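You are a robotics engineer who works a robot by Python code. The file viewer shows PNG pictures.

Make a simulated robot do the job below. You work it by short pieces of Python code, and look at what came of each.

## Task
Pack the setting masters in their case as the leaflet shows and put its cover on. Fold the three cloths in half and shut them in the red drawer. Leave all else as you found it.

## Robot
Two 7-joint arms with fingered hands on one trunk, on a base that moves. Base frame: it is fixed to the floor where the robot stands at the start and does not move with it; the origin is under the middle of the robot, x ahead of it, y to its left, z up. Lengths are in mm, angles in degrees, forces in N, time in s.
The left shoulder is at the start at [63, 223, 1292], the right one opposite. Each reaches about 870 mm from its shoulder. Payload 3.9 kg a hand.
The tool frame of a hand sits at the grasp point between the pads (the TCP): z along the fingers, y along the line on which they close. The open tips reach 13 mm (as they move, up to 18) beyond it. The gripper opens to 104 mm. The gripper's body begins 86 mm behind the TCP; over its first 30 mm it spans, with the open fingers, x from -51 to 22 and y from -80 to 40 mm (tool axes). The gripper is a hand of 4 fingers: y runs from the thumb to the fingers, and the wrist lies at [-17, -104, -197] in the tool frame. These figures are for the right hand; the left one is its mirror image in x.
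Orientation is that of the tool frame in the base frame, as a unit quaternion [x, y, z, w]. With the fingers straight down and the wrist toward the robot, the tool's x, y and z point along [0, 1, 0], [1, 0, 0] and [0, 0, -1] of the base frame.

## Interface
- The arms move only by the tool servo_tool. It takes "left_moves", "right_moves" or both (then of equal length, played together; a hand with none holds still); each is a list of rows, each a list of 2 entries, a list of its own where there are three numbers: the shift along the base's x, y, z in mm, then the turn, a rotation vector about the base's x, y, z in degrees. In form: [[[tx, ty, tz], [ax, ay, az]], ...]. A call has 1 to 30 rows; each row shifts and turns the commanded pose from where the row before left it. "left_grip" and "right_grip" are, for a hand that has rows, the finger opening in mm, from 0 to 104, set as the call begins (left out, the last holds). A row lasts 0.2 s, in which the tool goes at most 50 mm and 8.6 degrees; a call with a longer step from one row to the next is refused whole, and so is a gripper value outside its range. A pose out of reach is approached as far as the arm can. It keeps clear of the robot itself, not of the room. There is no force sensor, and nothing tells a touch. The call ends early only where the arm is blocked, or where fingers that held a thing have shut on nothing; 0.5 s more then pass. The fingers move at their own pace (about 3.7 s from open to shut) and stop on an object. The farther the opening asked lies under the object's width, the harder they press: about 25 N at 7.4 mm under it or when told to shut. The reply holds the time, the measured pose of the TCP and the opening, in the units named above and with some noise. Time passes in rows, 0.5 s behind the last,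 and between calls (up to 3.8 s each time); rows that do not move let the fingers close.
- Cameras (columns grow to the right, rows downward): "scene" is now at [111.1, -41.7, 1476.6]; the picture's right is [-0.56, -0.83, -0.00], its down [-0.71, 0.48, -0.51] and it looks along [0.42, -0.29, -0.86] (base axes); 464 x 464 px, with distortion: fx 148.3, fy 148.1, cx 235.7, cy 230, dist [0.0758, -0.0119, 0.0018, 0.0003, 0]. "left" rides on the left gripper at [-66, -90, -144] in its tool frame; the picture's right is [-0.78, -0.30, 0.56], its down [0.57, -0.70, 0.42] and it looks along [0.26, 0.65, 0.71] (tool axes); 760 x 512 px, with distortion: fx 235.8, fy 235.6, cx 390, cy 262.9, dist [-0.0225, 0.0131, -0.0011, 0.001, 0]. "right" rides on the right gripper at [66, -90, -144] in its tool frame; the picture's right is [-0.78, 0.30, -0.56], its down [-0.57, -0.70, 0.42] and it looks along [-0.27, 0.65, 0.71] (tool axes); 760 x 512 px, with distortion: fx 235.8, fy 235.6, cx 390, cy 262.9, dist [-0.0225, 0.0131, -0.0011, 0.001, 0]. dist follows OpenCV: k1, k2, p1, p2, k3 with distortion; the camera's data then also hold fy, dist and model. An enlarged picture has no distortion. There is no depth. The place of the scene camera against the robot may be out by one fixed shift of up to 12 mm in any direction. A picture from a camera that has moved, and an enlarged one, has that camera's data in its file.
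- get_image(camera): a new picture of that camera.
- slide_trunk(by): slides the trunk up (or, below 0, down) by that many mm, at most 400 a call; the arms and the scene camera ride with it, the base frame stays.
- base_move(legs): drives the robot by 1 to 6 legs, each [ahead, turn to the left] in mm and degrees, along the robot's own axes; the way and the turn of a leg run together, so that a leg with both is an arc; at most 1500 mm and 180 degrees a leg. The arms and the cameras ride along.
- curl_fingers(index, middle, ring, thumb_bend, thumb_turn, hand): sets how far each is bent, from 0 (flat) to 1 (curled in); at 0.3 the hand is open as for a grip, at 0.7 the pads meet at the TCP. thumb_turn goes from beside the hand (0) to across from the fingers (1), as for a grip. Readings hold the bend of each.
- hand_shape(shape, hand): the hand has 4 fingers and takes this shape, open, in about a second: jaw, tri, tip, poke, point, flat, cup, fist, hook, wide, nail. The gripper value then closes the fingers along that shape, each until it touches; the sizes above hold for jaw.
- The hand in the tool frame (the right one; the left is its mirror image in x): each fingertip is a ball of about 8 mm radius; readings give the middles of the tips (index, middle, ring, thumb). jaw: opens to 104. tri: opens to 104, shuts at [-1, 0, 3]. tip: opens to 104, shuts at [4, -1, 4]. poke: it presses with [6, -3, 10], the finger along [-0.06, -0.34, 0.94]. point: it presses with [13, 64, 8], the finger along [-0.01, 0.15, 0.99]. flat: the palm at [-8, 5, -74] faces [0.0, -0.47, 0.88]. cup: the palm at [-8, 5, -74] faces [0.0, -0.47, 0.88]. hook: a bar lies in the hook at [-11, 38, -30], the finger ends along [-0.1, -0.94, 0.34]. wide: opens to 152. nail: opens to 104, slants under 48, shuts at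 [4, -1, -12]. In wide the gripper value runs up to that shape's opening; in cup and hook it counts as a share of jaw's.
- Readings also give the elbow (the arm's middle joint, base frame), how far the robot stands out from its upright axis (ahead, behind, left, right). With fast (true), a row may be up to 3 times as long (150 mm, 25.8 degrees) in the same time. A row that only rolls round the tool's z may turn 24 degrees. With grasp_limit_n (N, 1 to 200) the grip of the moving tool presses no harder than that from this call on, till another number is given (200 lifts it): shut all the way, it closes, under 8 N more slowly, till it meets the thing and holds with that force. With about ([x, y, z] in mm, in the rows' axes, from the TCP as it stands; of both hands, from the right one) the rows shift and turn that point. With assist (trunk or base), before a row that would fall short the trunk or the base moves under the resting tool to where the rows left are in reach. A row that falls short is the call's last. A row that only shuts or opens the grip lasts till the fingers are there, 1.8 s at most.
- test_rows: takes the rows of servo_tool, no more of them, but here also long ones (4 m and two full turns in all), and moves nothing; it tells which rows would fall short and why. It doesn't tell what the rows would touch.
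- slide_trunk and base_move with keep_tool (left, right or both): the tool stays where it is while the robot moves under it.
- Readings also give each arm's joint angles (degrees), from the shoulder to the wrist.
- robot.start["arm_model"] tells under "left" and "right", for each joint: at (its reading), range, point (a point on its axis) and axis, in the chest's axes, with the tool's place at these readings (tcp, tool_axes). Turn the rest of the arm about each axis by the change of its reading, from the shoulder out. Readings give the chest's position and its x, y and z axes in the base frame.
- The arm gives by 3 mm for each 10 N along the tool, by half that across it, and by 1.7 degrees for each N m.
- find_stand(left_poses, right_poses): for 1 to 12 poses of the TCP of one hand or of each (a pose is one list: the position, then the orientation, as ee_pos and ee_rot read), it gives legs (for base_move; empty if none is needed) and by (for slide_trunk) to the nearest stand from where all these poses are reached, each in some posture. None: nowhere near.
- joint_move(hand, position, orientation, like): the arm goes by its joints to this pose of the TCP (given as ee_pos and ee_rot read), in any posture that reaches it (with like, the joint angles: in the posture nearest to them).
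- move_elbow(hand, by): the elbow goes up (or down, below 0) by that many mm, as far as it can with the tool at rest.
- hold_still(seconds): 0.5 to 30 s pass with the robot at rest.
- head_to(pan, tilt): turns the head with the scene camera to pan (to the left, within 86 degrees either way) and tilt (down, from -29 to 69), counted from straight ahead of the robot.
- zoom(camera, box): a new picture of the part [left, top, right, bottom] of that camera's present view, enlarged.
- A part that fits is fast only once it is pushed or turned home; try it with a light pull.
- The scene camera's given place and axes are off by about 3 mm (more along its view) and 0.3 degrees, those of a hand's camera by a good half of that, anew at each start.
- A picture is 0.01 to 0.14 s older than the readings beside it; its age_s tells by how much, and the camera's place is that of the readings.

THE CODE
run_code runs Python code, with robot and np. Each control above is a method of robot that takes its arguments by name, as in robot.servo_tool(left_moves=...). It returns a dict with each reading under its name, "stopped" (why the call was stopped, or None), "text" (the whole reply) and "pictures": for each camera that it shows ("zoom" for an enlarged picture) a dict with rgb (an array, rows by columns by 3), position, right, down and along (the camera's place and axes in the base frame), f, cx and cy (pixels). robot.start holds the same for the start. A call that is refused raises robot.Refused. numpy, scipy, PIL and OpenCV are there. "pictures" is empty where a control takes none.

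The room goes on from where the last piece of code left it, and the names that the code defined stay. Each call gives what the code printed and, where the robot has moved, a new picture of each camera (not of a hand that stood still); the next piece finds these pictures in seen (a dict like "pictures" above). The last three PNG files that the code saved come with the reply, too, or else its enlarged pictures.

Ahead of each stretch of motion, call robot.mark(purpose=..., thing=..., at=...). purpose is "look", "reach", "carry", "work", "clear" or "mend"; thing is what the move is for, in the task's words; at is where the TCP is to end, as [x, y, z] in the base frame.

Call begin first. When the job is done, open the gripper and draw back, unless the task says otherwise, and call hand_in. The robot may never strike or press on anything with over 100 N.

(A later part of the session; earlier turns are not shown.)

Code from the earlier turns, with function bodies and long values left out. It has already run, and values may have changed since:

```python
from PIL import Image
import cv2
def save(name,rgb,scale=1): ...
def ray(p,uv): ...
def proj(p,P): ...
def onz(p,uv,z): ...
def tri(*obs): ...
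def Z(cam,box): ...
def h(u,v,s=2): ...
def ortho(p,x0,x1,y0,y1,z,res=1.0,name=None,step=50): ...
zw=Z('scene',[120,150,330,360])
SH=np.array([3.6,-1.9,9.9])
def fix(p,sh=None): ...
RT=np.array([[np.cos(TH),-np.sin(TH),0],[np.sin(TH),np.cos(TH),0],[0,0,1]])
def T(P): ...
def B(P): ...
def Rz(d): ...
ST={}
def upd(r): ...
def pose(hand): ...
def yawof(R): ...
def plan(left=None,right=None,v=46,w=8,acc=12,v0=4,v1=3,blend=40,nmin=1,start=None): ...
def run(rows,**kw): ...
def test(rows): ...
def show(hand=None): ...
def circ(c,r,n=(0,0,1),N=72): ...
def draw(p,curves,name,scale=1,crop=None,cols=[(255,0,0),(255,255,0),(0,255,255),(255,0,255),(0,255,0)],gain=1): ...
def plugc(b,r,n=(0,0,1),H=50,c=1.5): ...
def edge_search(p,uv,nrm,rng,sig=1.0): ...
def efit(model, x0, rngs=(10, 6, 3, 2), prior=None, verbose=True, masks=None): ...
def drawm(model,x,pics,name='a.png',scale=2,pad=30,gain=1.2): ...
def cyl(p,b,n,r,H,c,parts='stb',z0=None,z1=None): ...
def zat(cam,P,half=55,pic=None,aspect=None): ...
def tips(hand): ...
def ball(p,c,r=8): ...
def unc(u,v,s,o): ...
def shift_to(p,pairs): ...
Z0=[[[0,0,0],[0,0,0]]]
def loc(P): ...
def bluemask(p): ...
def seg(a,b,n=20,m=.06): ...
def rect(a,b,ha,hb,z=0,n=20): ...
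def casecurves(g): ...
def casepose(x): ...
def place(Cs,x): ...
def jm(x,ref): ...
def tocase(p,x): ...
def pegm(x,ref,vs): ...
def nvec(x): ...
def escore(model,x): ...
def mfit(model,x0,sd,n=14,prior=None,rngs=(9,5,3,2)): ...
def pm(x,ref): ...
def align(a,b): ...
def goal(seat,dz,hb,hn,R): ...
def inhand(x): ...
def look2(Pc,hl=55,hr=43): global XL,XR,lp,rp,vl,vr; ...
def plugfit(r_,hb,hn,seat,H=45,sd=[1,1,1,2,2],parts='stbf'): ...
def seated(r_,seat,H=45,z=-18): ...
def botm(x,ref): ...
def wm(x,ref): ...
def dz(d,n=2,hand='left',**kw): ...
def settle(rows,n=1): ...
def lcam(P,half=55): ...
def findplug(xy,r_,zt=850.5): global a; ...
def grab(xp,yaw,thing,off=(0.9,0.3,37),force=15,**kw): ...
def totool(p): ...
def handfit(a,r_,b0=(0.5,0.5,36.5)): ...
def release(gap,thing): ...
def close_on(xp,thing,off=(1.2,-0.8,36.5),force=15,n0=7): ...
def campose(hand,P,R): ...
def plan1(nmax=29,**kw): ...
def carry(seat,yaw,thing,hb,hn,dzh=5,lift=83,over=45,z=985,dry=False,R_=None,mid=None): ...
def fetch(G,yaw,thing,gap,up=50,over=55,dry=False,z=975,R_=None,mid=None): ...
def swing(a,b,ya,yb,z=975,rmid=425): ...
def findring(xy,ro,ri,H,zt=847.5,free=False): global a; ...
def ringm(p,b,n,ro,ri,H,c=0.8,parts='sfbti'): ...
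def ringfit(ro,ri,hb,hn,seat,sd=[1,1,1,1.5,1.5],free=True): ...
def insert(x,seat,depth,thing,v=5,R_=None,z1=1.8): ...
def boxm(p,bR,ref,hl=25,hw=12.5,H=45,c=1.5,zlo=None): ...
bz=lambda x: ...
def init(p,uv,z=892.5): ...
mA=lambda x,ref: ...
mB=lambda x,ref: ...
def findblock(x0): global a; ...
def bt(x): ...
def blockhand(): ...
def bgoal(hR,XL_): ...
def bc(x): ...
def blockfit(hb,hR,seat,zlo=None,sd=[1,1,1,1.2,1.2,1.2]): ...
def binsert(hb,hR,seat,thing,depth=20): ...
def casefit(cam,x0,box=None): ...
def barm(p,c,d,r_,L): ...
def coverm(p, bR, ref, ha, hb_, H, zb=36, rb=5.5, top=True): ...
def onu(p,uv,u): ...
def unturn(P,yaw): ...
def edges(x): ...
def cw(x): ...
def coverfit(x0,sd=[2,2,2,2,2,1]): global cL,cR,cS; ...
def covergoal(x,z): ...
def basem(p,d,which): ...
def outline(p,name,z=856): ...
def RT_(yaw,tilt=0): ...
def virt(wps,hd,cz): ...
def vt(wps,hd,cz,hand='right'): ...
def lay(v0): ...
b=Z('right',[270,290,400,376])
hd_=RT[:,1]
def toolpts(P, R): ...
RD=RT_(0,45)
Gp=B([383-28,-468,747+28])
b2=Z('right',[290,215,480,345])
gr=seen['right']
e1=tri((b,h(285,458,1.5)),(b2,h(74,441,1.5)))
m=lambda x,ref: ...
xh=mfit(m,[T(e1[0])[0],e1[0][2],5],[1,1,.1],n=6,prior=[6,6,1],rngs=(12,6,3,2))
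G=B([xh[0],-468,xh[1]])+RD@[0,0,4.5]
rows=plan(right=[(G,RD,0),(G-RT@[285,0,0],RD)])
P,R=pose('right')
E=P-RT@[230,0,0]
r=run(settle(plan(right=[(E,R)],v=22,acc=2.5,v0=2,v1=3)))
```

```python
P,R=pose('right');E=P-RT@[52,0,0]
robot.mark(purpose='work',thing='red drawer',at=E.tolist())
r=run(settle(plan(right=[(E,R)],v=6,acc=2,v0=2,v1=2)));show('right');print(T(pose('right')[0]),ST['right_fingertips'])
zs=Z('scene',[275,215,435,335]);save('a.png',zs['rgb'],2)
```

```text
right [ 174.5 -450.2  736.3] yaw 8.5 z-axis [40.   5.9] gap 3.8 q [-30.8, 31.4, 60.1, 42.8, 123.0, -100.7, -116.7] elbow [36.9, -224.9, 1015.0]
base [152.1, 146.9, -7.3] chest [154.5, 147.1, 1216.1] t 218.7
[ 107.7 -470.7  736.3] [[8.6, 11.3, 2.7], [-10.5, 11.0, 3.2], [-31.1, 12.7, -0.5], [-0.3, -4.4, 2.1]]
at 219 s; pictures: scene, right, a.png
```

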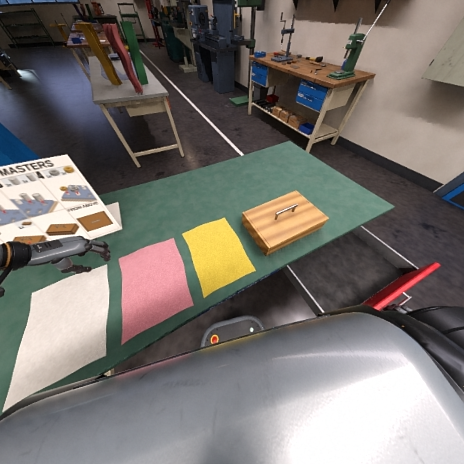

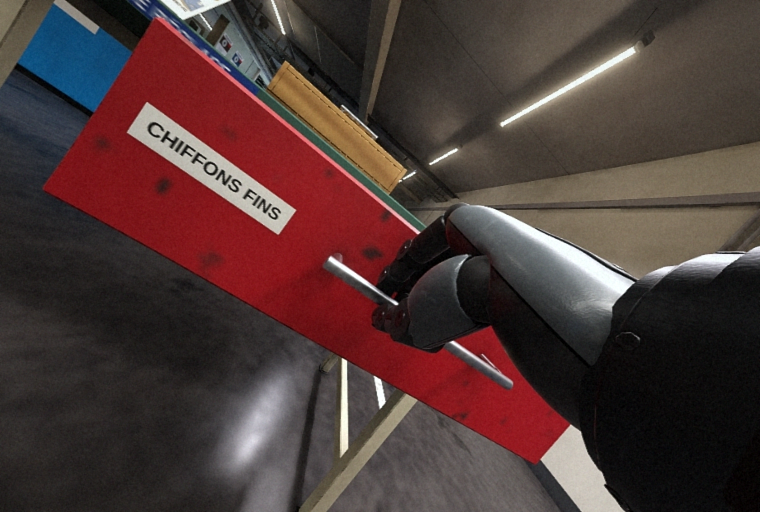

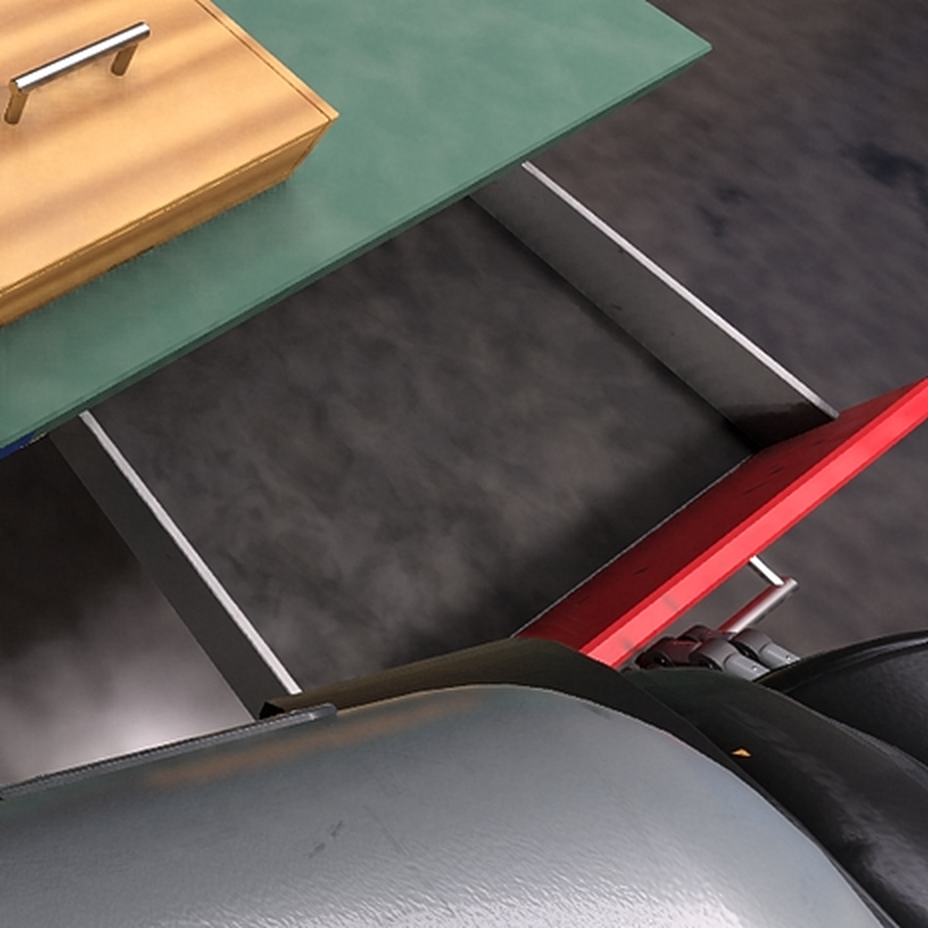

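```python
zf=fix(zs,Rz(-7.3)@SH)
def onv(p,uv,v_):
    o,v=ray(p,uv);o=T(o);v=T(v);return o+v*(v_-o[1])/v[1]
print(T(zf['position']))
for z in (801,):
    print('front top',[T(onz(zf,h(*uv),z)) for uv in[(580,653),(612,665),(880,410),(920,420)]])
print('table edge',[T(onz(zf,h(*uv),855.5)) for uv in[(709,47),(300,268)]])
for z in (675,682,690): print('floor',z,[T(onz(zf,h(*uv),z)) for uv in[(757,452),(470,197),(515,635)]])
for z in (745,755,765): print('wall top',z,[T(onz(zf,h(*uv),z)) for uv in[(833,414),(527,164),(86,414),(296,692)]])
print('left wall bottom',[T(onz(zf,h(*uv),672)) for uv in[(50,437),(258,717)]])
```

```text
[ 295.3   69.9 1417.8]
front top [array([ 155.3, -404.2,  801. ]), array([ 142.4, -415.1,  801. ]), array([ 159.1, -721.5,  801. ]), array([ 142.4, -737.9,  801. ])]
table edge [array([ 410.9, -856.8,  855.5]), array([ 413.4, -409.3,  855.5])]
floor 675 [array([ 156.8, -758.6,  675. ]), array([ 433.4, -764.7,  675. ]), array([ 156.2, -470.3,  675. ])]
floor 682 [array([ 158.1, -750.8,  682. ]), array([ 432.1, -756.8,  682. ]), array([ 157.5, -465.3,  682. ])]
floor 690 [array([ 159.6, -741.8,  690. ]), array([ 430.6, -747.8,  690. ]), array([ 159. , -459.4,  690. ])]
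wall top 745 [array([ 161.1, -759.2,  745. ]), array([ 421.2, -760.3,  745. ]), array([ 418.8, -268.5,  745. ]), array([ 211.3, -268.3,  745. ])]
wall top 755 [array([ 163.1, -746.8,  755. ]), array([ 419.3, -748. ,  755. ]), array([ 417. , -263.5,  755. ]), array([ 212.5, -263.3,  755. ])]
wall top 765 [array([ 165.1, -734.5,  765. ]), array([ 417.5, -735.6,  765. ]), array([ 415.1, -258.4,  765. ]), array([ 213.8, -258.3,  765. ])]
left wall bottom [array([ 430.3, -266.8,  672. ]), array([ 203. , -270.2,  672. ])]
at 219 s; pictures: none, as the robot has not moved
```

```python
P,R=pose('right');GY=B([594,8,882])
wp=[(P-R@[0,0,45],R,25),(B([110,-540,900]),RT_(-15,25),90),(B([400,-520,1010]),RT_(-35,5),130),(B([620,-260,1020]),RT_(-15),130),(GY+[0,0,60],RT_(0),35),(GY,RT_(0))]
rows,kw=plan1(right=wp);rows=settle(rows);print(kw);r=test(rows)
```

```text
{}
29 rows: every row is in reach
right fingertips at the last pose, as now bent (base frame): [[593.0, 105.0, 881.0], [596.0, 86.0, 881.0], [601.0, 67.0, 884.0], [578.0, 95.0, 882.0]]
at 219 s; pictures: scene
```

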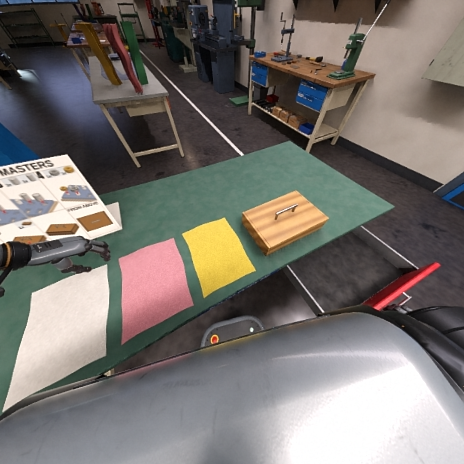

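```python
robot.mark(purpose='clear',thing='red drawer',at=P.tolist());upd(robot.servo_tool(right_moves=Z0,right_grip=26))
P,R=pose('right')
wp[0]=(P-R@[0,0,45],R,25);rows,kw=plan1(right=wp);rows=settle(rows)
robot.mark(purpose='reach',thing='yellow cloth',at=GY.tolist());run(rows,right_grip=56,**kw);show();print(T(pose('right')[0]),ST['right_fingertips'])
a=zat('left',GY,43);save('a.png',a['rgb'],1.3)
```

```text
left [619.  472.9 944.7] yaw -57.2 z-axis [-0.  -0.3] gap 32.9 q [-28.0, 73.7, 22.1, 124.2, 97.4, -61.3, -35.8] elbow [231.7, 644.0, 1153.0]
right [586.4  93.5 881. ] yaw 8.3 z-axis [0. 0.] gap 53.7 q [29.2, 38.2, -66.0, 128.0, 7.9, -83.6, 66.5] elbow [331.9, -245.1, 1014.9]
base [152.1, 146.9, -7.3] chest [153.8, 148.8, 1216.8] t 226.3
[593.8   7.9 881. ] [[9.7, 35.0, 4.4], [-10.9, 35.9, 3.1], [-33.3, 35.8, 0.2], [0.3, -36.3, 3.6]]
at 226 s; pictures: scene, right, a.png
```

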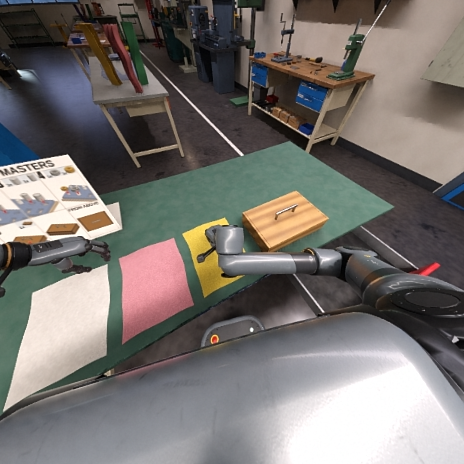

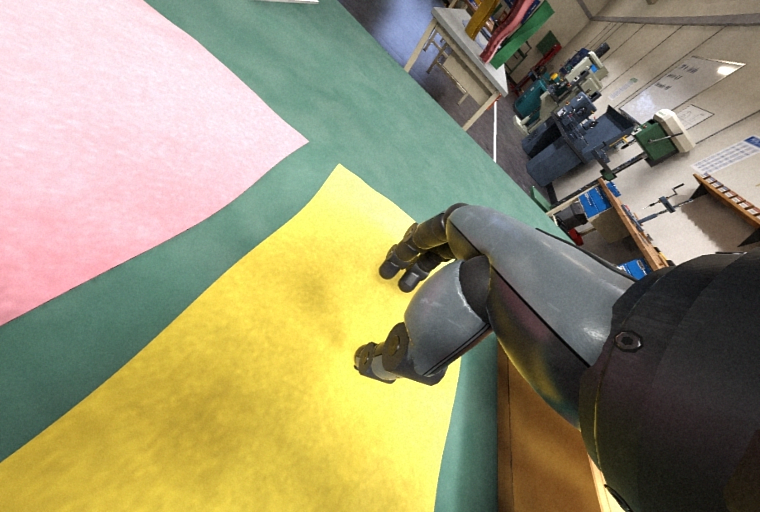

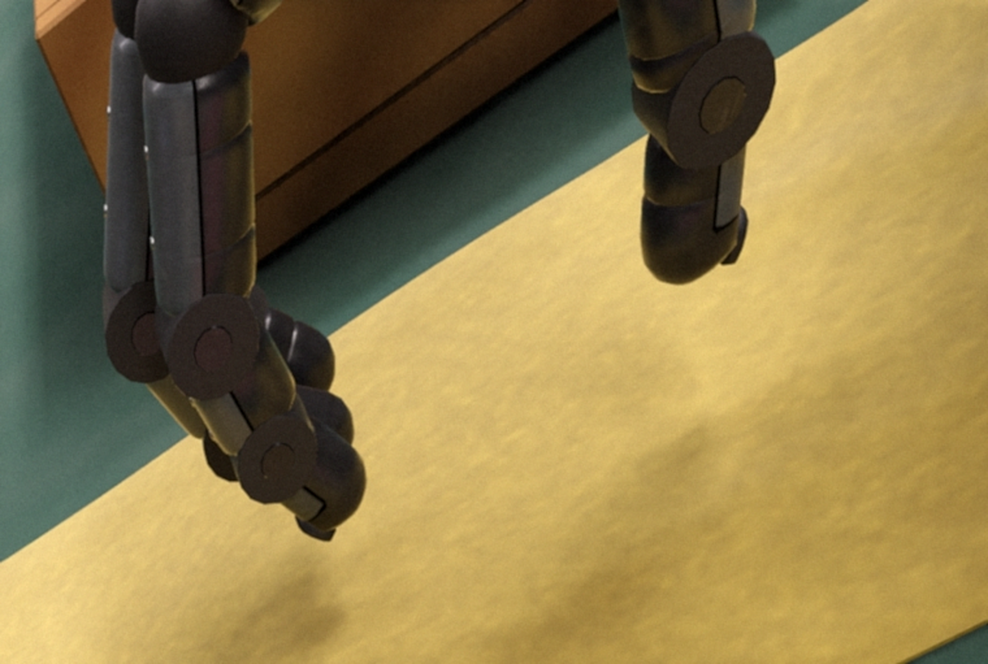

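```python
tp=tips('right');sa=shift_to(a,[(tp[3],h(680,245,1.3)),(tp[0],h(326,484,1.3))]);print('shift',sa)
gl=robot.get_image(camera='left')['pictures']['left'];grr=seen['right']
zl1=Z('left',[370,90,480,220]);zr1=Z('right',[280,115,390,195]);zl2=Z('left',[540,0,700,108])
def corner(p,uv,w=7):
    g=cv2.cvtColor(p['rgb'],cv2.COLOR_RGB2GRAY);c=cv2.cornerSubPix(g,np.array([[uv]],'f'),(w,w),(-1,-1),(3,40,.01));return c[0,0]
def via(p,q,uv): o,v=ray(p,uv);return proj(q,o+300*v)
for nm,ul,ur in(('yellow fl',(402,183),(339,164)),('pink fr',(403,197),(308,142))):
    cl_=corner(zl1,via(gl,zl1,ul));cr_=corner(zr1,via(grr,zr1,ur));P_,e=tri((fix(zl1,sa),cl_),(zr1,cr_));print(nm,cl_,cr_,T(P_),e)
for z in(854,856,858):
    print(z,[T(onz(fix(gl,sa),uv,z))[:2] for uv in[(646,68),(583,1),(406,109),(402,183)]],T(onz(grr,(339,164),z))[:2])
save('a.png',zl1['rgb']);save('b.png',zr1['rgb'])
```

```text
shift [-3.1  5.1  2. ]
yellow fl [288.5 363.6] [408.2 308.9] [744.  114.3 845.7] [0.7, 0.7]
pink fr [294.3 423.8] [216.1 169.4] [740.  152.5 845.5] [0.8, 0.8]
854 [array([442.1, 129.1]), array([441. , -69.8]), array([735. , -95.2]), array([737.1, 128.1])] [732.7 111.9]
856 [array([443.3, 131.7]), array([442.2, -65.5]), array([733.7, -90.7]), array([735.7, 130.7])] [730.  111.5]
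858 [array([444.5, 134.3]), array([443.4, -61.2]), array([732.4, -86.2]), array([734.4, 133.3])] [727.3 111. ]
at 226 s; pictures: a.png, b.png
```

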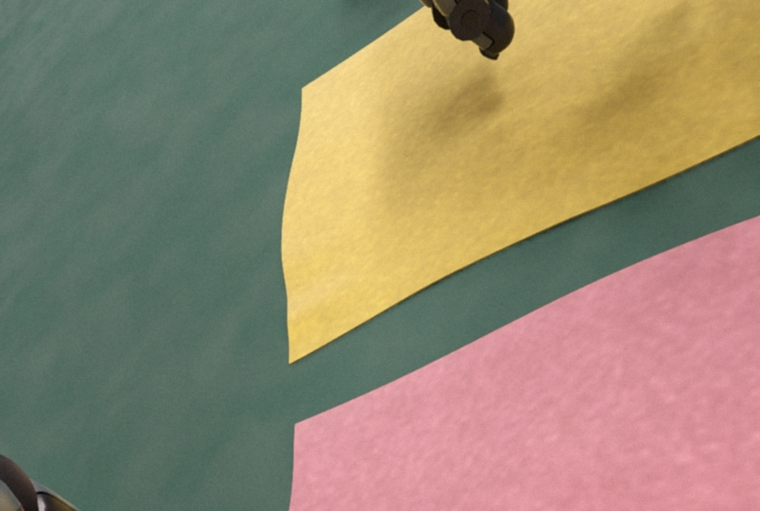

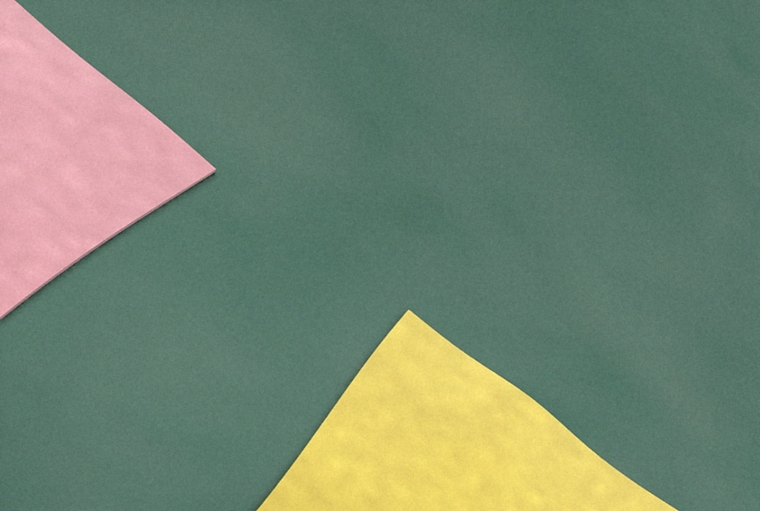

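```python
zq=Z('right',[400,380,620,512]);save('a.png',zq['rgb'])
Qp=outline(fix(zw),'pink');Qy=outline(fix(zw),'yellow')
def side(Q,u,sg): s=Q[abs(Q[:,0]-u)<3,1];return s.max() if sg>0 else s.min()
for z in(845,848,851,854):
    o=[]
    for nm,uv in(('pinkR',(0,324.5)),('pinkR',(200,222)),('yelL',(0,462)),('yelL',(228,270)),('yelR',(436,505)),('base',(498.5,505)),('base',(497.5,400))):
        q=T(onz(grr,uv,z));ref={'pinkR':lambda:side(Qp,q[0],-1),'yelL':lambda:side(Qy,q[0],1),'yelR':lambda:side(Qy,q[0],-1),'base':lambda:-158}[nm]();o.append((nm,round(q[0]),round(q[1]-ref,1)))
    print(z,[(a_,b_,float(c_)) for a_,b_,c_ in o])
```

```text
845 [('pinkR', 503, 3.9), ('pinkR', 591, 2.0), ('yelL', 469, 3.2), ('yelL', 572, 1.7), ('yelR', 501, -7.9), ('base', 516, -11.5), ('base', 599, -10.5)]
848 [('pinkR', 503, 2.4), ('pinkR', 590, 0.6), ('yelL', 469, 2.4), ('yelL', 571, 1.0), ('yelR', 501, -5.0), ('base', 516, -7.4), ('base', 597, -6.4)]
851 [('pinkR', 503, 1.0), ('pinkR', 588, -1.0), ('yelL', 470, 1.8), ('yelL', 570, 0.3), ('yelR', 501, -2.1), ('base', 516, -3.4), ('base', 596, -2.4)]
854 [('pinkR', 504, -0.5), ('pinkR', 587, -2.4), ('yelL', 471, 1.0), ('yelL', 569, -0.4), ('yelR', 501, 0.8), ('base', 516, 0.7), ('base', 594, 1.7)]
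at 226 s; pictures: a.png
```

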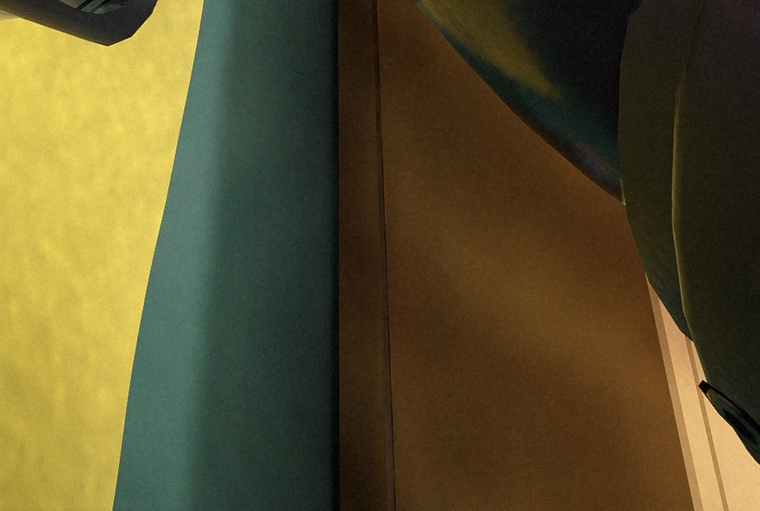

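```python
G=B([590.5,8,864.5]);robot.mark(purpose='reach',thing='yellow cloth',at=G.tolist())
run(settle(plan(right=[(G+[0,0,6],RT_(0),4),(G,RT_(0))],v=6,acc=2,v0=2,v1=1.5),2));show('right');print(T(pose('right')[0]),ST['right_fingertips'])
a=zat('left',G,43);save('a.png',a['rgb'],1.3);b=zat('right',G,75);save('b.png',b['rgb'],1.3)
```

```text
right [583.4  93.3 864.9] yaw 8.3 z-axis [0. 0.] gap 53.7 q [27.8, 38.3, -67.3, 126.6, 5.8, -81.5, 67.0] elbow [325.1, -245.1, 1011.1]
base [152.1, 146.9, -7.3] chest [153.9, 148.7, 1216.8] t 227.7
[590.8   8.1 864.9] [[9.7, 35.0, 4.4], [-10.9, 35.9, 3.1], [-33.3, 35.8, 0.2], [0.3, -36.3, 3.6]]
at 228 s; pictures: scene, right, a.png, b.png
```

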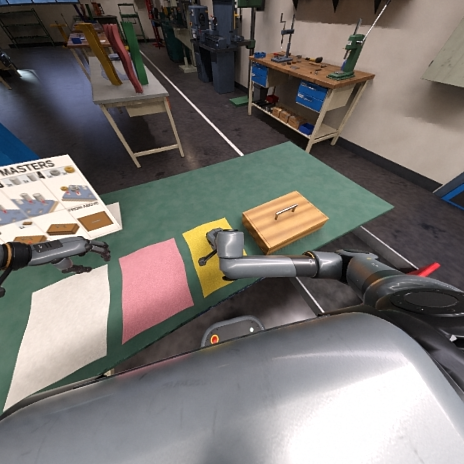

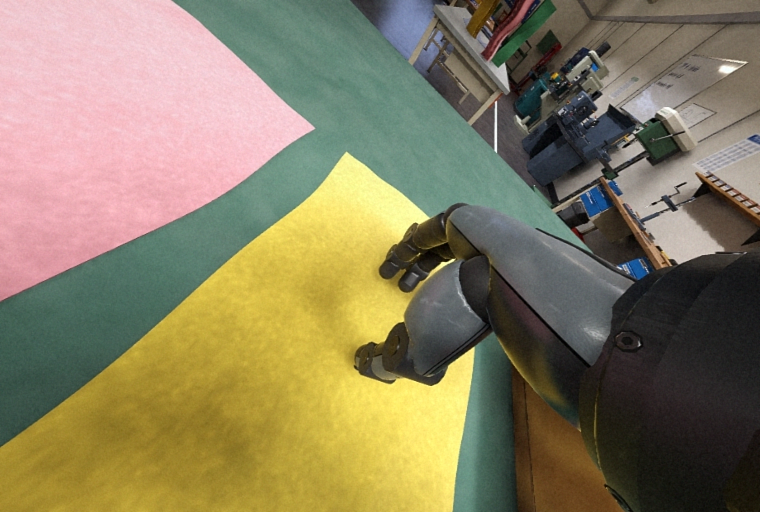

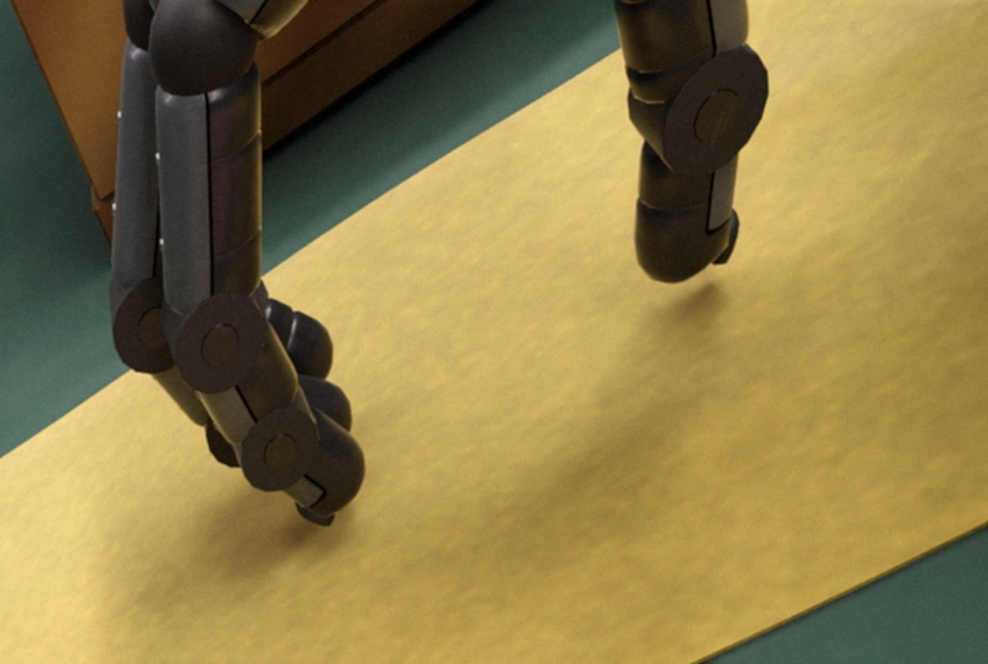

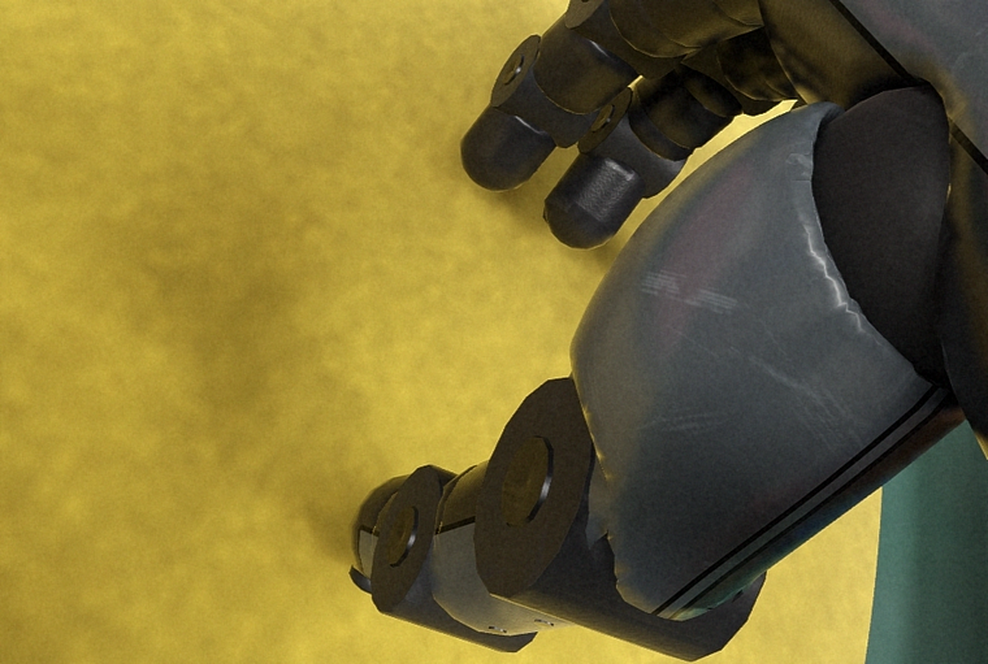

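```python
G=B([590.5,8,859.5]);robot.mark(purpose='reach',thing='yellow cloth',at=G.tolist())
run(settle(plan(right=[(G,RT_(0,2.2))],v=3,acc=2,v0=2,v1=1.5),2));show('right');print(T(pose('right')[0]),ST['right_fingertips'])
a=zat('left',G,43);save('a.png',a['rgb'],1.3);b=zat('right',G,75);save('b.png',b['rgb'],1.3)
```

```text
right [582.6  93.4 862.2] yaw 8.4 z-axis [2.1 0.3] gap 53.7 q [26.7, 38.8, -68.3, 126.6, 2.4, -79.7, 67.8] elbow [318.9, -246.9, 1009.9]
base [152.1, 146.9, -7.3] chest [153.5, 148.8, 1216.8] t 229.0
[590.    8.3 862.2] [[9.7, 35.0, 4.4], [-10.9, 35.9, 3.1], [-33.3, 35.8, 0.2], [0.3, -36.3, 3.6]]
at 229 s; pictures: scene, a.png, b.png
```

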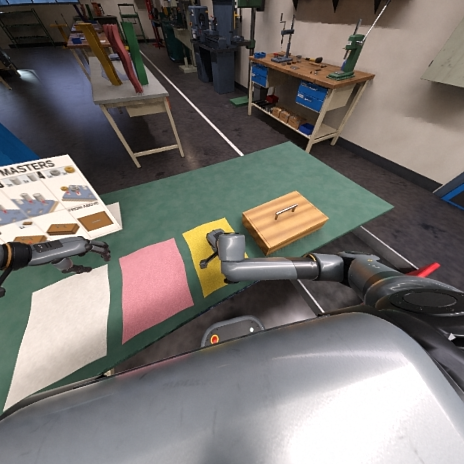

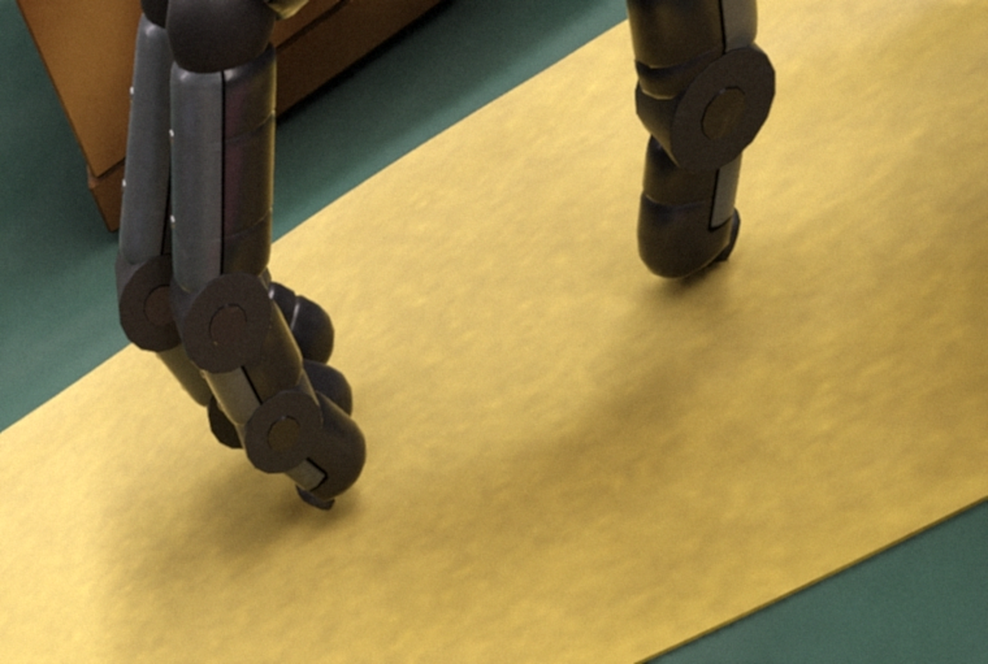

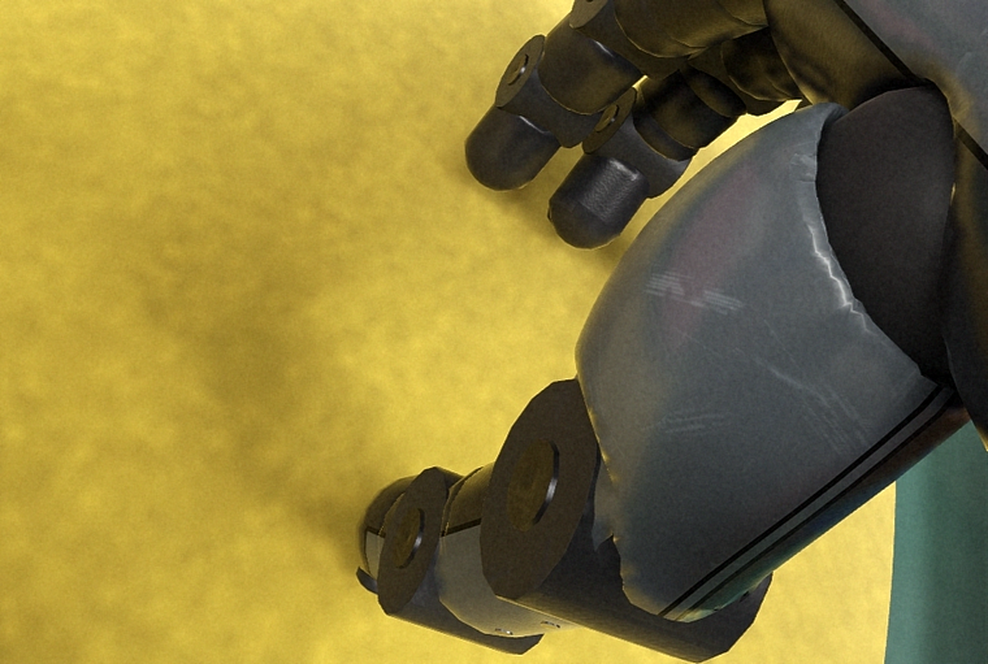

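```python
robot.mark(purpose='work',thing='yellow cloth',at=G.tolist())
ax=RT[:,1]
upd(robot.servo_tool(right_moves=[[[0,0,-0.5],(ax*1.1).tolist()]]))
show('right')
upd(robot.servo_tool(right_moves=Z0*10,right_grip=0,grasp_limit_n=20));show('right');print(T(pose('right')[0]),ST['right_fingertips'])
a=Z('left',[385,0,665,190]);save('a.png',a['rgb'],1.4);b=zat('right',G,75);save('b.png',b['rgb'],1.3)
```

```text
right [583.1  93.3 861.7] yaw 8.4 z-axis [0.9 0.1] gap 55.6 q [27.2, 38.5, -67.8, 126.3, 4.2, -80.3, 67.2] elbow [322.1, -246.0, 1009.8]
base [152.1, 146.9, -7.3] chest [153.6, 148.9, 1216.8] t 229.7
right [582.8  93.  859.5] yaw 8.4 z-axis [1.1 0.1] gap 0.0 q [27.0, 38.6, -68.1, 126.1, 3.7, -80.0, 67.4] elbow [320.9, -246.0, 1010.2]
base [152.1, 146.9, -7.3] chest [153.6, 148.8, 1216.8] t 234.8
[590.1   7.9 859.5] [[5.3, -3.2, 2.1], [-10.6, -4.5, -0.2], [-28.9, 0.3, 0.1], [-1.0, -10.8, 1.8]]
at 235 s; pictures: scene, right, a.png, b.png
```

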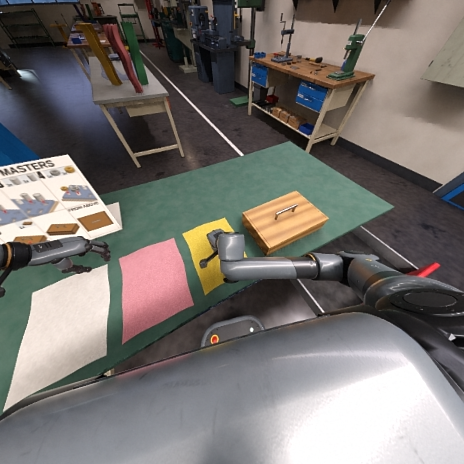

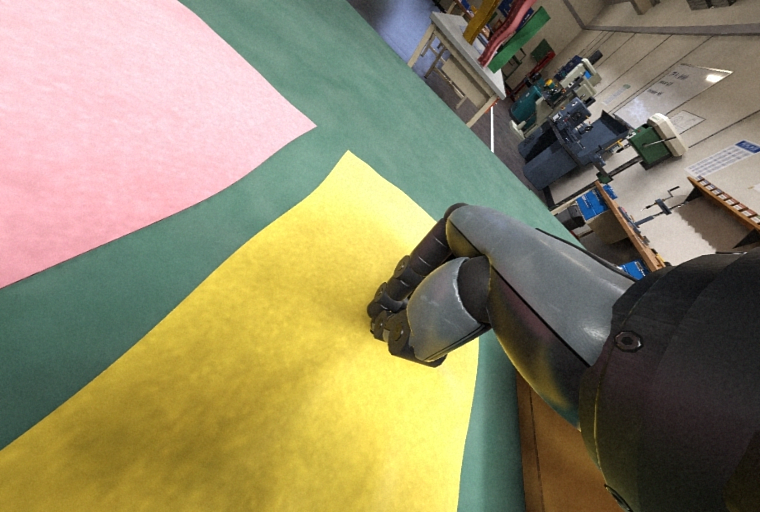

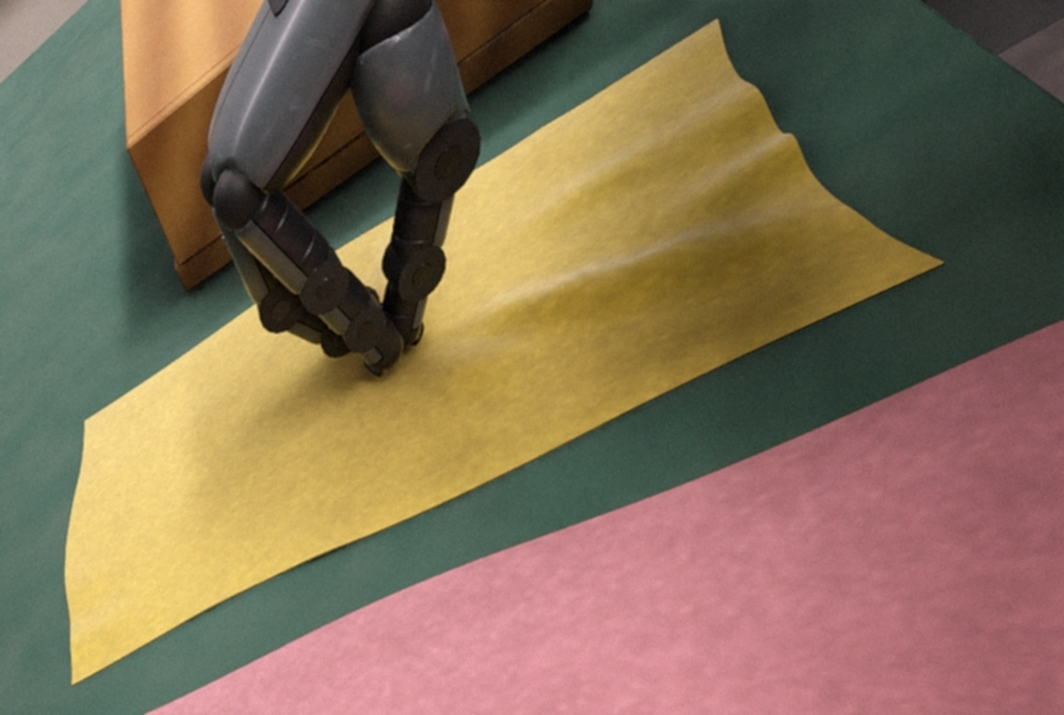

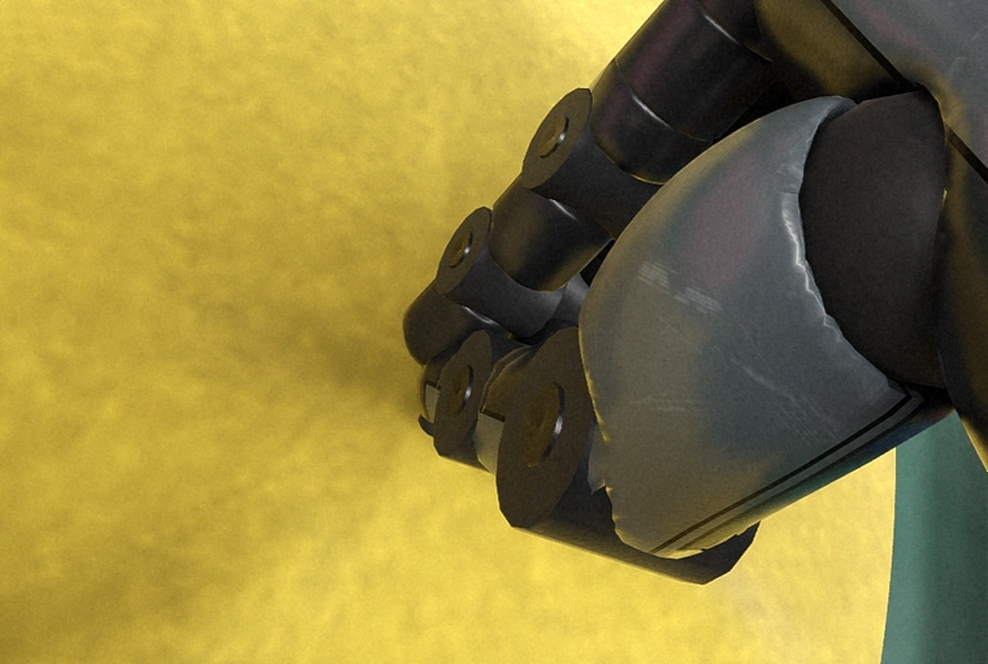

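```python
a=zat('left',G,22);save('a.png',a['rgb'],1.3);b=zat('right',G,36);Image.fromarray(np.clip(255*(b['rgb']/255.)**.6,0,255).astype('uint8')).save('b.png')
gl=robot.get_image(camera='left')['pictures']['left'];zl_=fix(Z('left',[385,0,665,190]),sa)
def orthoT(p,u0,u1,v0,v1,z,res,name,step=50):
    q={k:v for k,v in p.items()};q['position']=T(p['position'])
    for k in('right','down','along'): q[k]=T(p[k])
    return ortho(q,u0,u1,v0,v1,z,res,name,step)
_=orthoT(zl_,400,800,-150,200,850,0.5,'c.png')
```

```text
at 235 s; pictures: a.png, b.png, c.png
```

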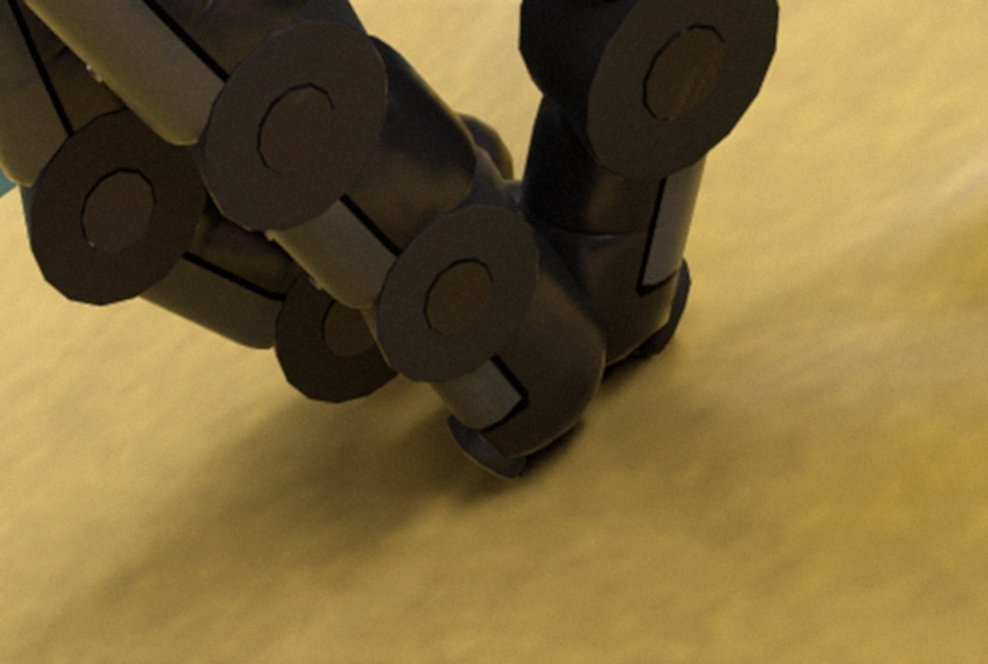

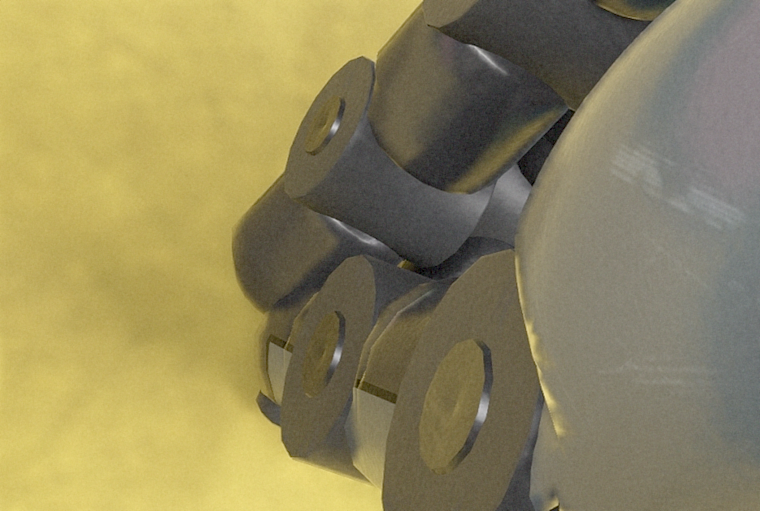

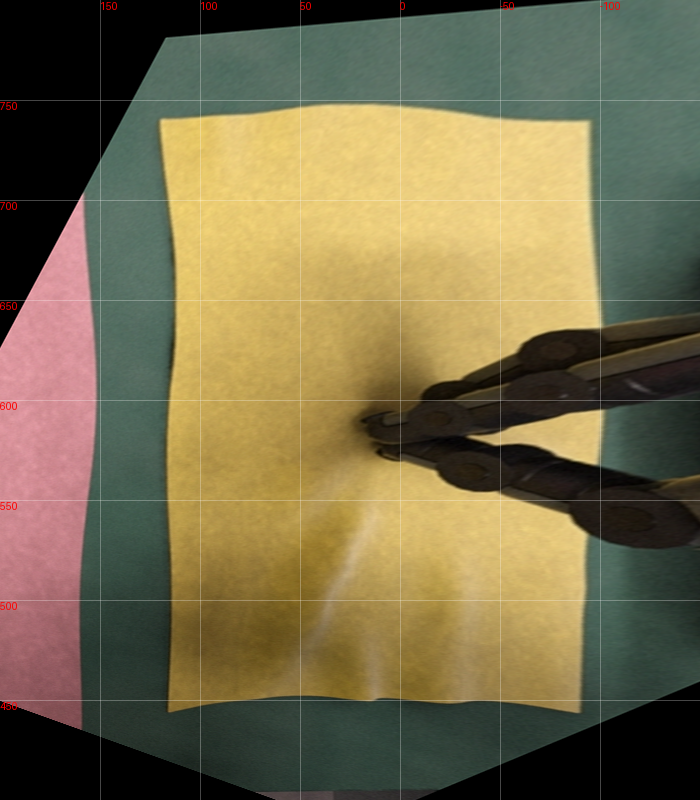

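```python
P,R=pose('right');robot.mark(purpose='mend',thing='yellow cloth',at=(P+[0,0,55]).tolist())
run(plan(right=[(P+[0,0,55],R)],acc=8))
a=Z('left',[385,0,665,190]);save('a.png',a['rgb'],1.2)
def basepose(): return np.r_[T([*ST['chest position'][:2],0])[:2],ST['robot x, y, heading'][2]-8.3]
D0=np.array([-90,-40.]);bp=basepose();d=bp[:2]-D0;ang=np.degrees(np.arctan2(d[1],d[0]));print(bp,ang,np.linalg.norm(d))
robot.mark(purpose='reach',thing='yellow cloth',at=B([343,-40,915]).tolist())
upd(robot.base_move(legs=[[0,ang-bp[2]],[-np.linalg.norm(d),0],[0,-ang]]));show();print(basepose(),T(pose('left')[0]),T(pose('right')[0]))
```

```text
[173.8 125.  -15.6] 32.03191126906823 311.1381226123724
left [282.9 389.  944.8] yaw -41.8 z-axis [ 0.1 -0.3] gap 32.9 q [-28.1, 73.7, 22.3, 124.3, 97.4, -61.5, -35.7] elbow [-136.0, 451.1, 1153.0]
right [349.6  14.  913.2] yaw 23.9 z-axis [1.1 0.4] gap 0.0 q [30.5, 38.5, -64.0, 132.2, 9.5, -87.7, 66.0] elbow [204.0, -378.1, 1019.0]
base [-75.8, -47.1, 8.5] chest [-79.0, -47.0, 1216.4] t 242.2
[-85.  -35.1   0.2] [336.1 344.1 944.8] [348.  -36.6 913.2]
at 242 s; pictures: scene, right, left, a.png
```

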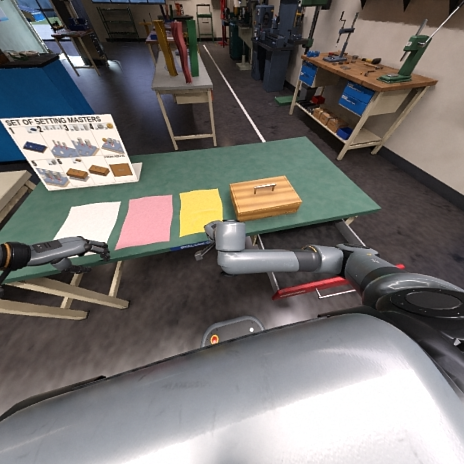

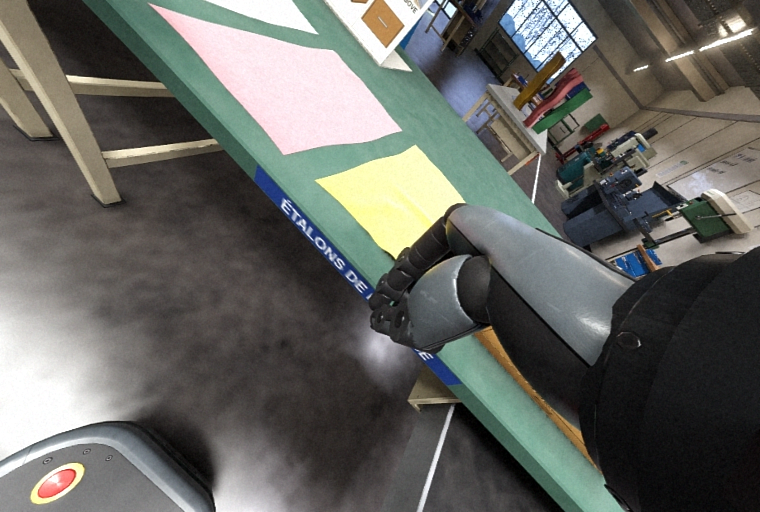

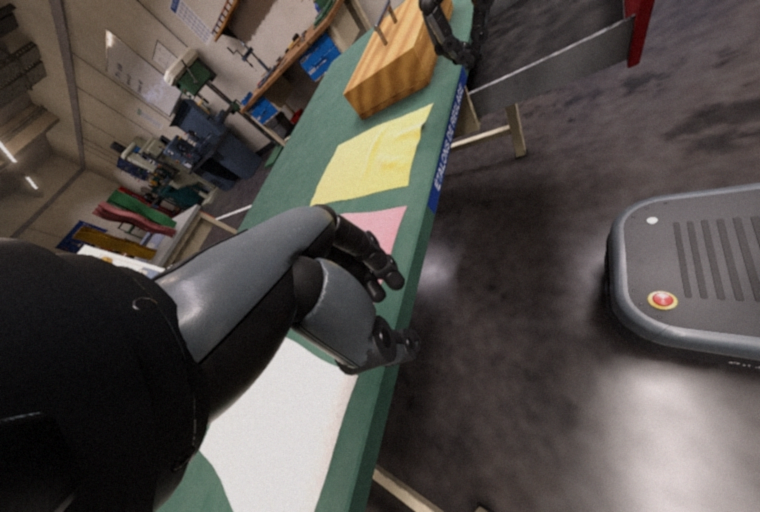

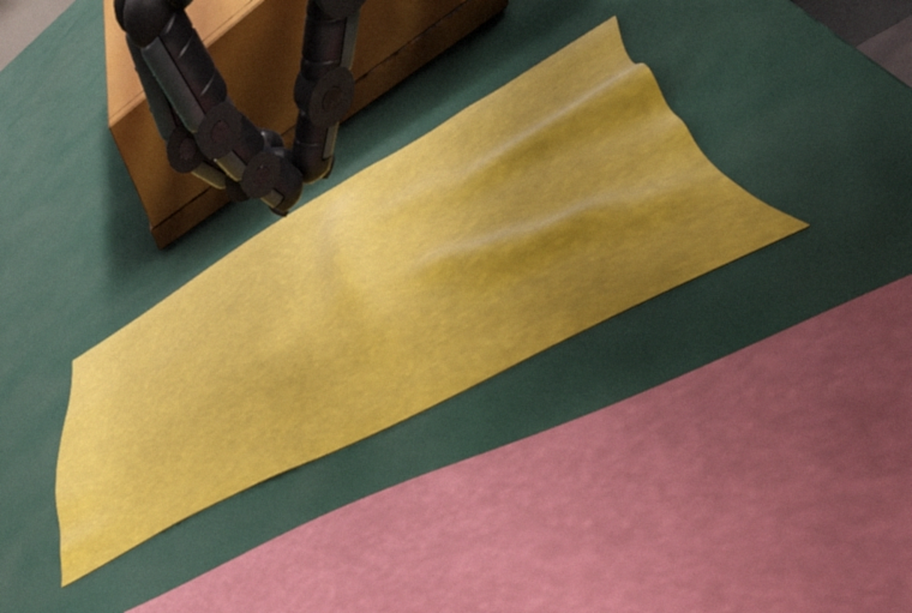

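```python
zs=fix(Z('scene',[170,175,250,255]),Rz(8.5)@SH);zl_=Z('left',[300,90,450,215]);zr_=Z('right',[300,130,480,270])
I=[]
for p,z,n in((zs,855.5,'a'),(zl_,851,'b'),(zr_,852,'c')):
    orthoT(p,400,800,-140,170,z,0.9,n+'.png');I.append(Image.open(n+'.png').copy())
W=Image.new('RGB',(sum(i.width for i in I),I[0].height));[W.paste(i,(k*I[0].width,0)) for k,i in enumerate(I)];W.save('c.png');import os;os.remove('a.png');os.remove('b.png')
YW=10
def pair(u,v,z,sep=170,yw=YW,tilt=0): return (B([u,v+sep/2,z]),RT_(-yw,tilt)),(B([u,v-sep/2,z]),RT_(yw,tilt))
L,Rr=pair(593,8,882)
rows=plan(left=[(L[0]+[-40,20,45],None,50),L],right=[(Rr[0]+[-40,0,40],None,50),Rr],v=40,acc=9);r=test(rows)
```

```text
14 rows: every row is in reach
left fingertips at the last pose, as now bent (base frame): [[597.0, 168.0, 878.0], [599.0, 188.0, 878.0], [568.0, 207.0, 936.0], [548.0, 178.0, 879.0]]
right fingertips at the last pose, as now bent (base frame): [[599.0, 17.0, 878.0], [604.0, -1.0, 878.0], [611.0, -18.0, 882.0], [591.0, 7.0, 880.0]]
at 242 s; pictures: scene, c.png
```

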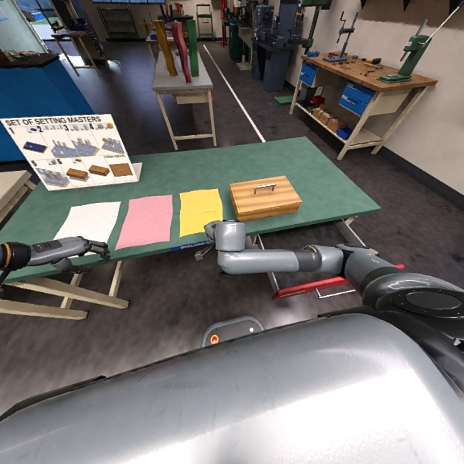

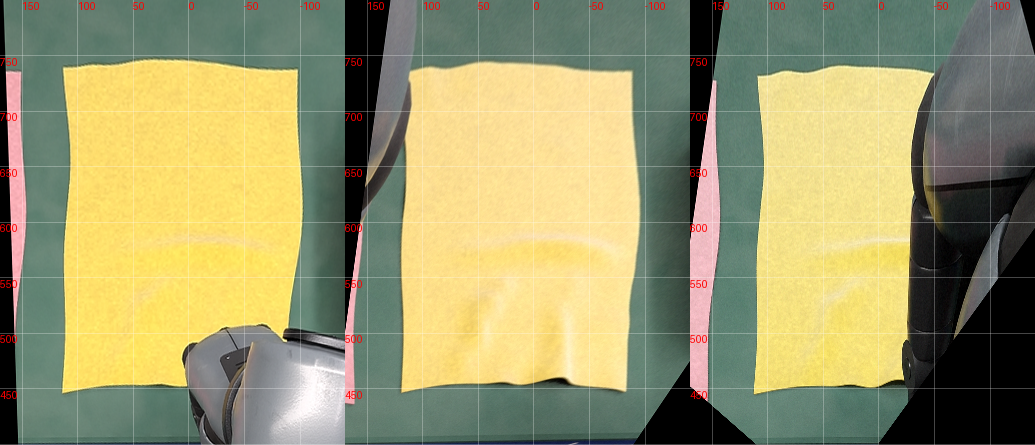

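```python
L=(B([592,94,876]),RT_(-YW));Rr=(B([591,-82,878]),RT_(YW))
rows=settle(plan(left=[(L[0]+[-40,20,45],None,50),L],right=[(Rr[0]+[-40,0,40],None,50),Rr],v=40,acc=9),2)
robot.mark(purpose='reach',thing='yellow cloth',at=((L[0]+Rr[0])/2).tolist());run(rows,left_grip=76,right_grip=76);show();print(ST['left_fingertips'],ST['right_fingertips'])
```

```text
left [571.9 178.1 875.9] yaw -1.7 z-axis [-0.2  0.2] gap 77.2 q [40.1, 35.6, -45.3, 88.1, 30.0, -63.4, 40.3] elbow [149.1, 338.0, 1050.1]
right [596.4   3.9 878.4] yaw 18.6 z-axis [-0.2 -0.1] gap 74.8 q [47.8, 28.8, -54.2, 83.4, 27.9, -64.6, 49.2] elbow [272.0, -307.2, 1061.2]
base [-75.8, -47.1, 8.5] chest [-78.8, -47.3, 1217.0] t 245.7
[[-11.0, 44.7, 3.9], [10.0, 46.4, 4.0], [29.3, -7.0, -54.2], [-0.5, -47.7, 2.5]] [[11.1, 46.2, 4.5], [-11.4, 46.8, 3.7], [-34.1, 45.6, 0.4], [-0.7, -47.0, 3.0]]
at 246 s; pictures: scene, right, left
```

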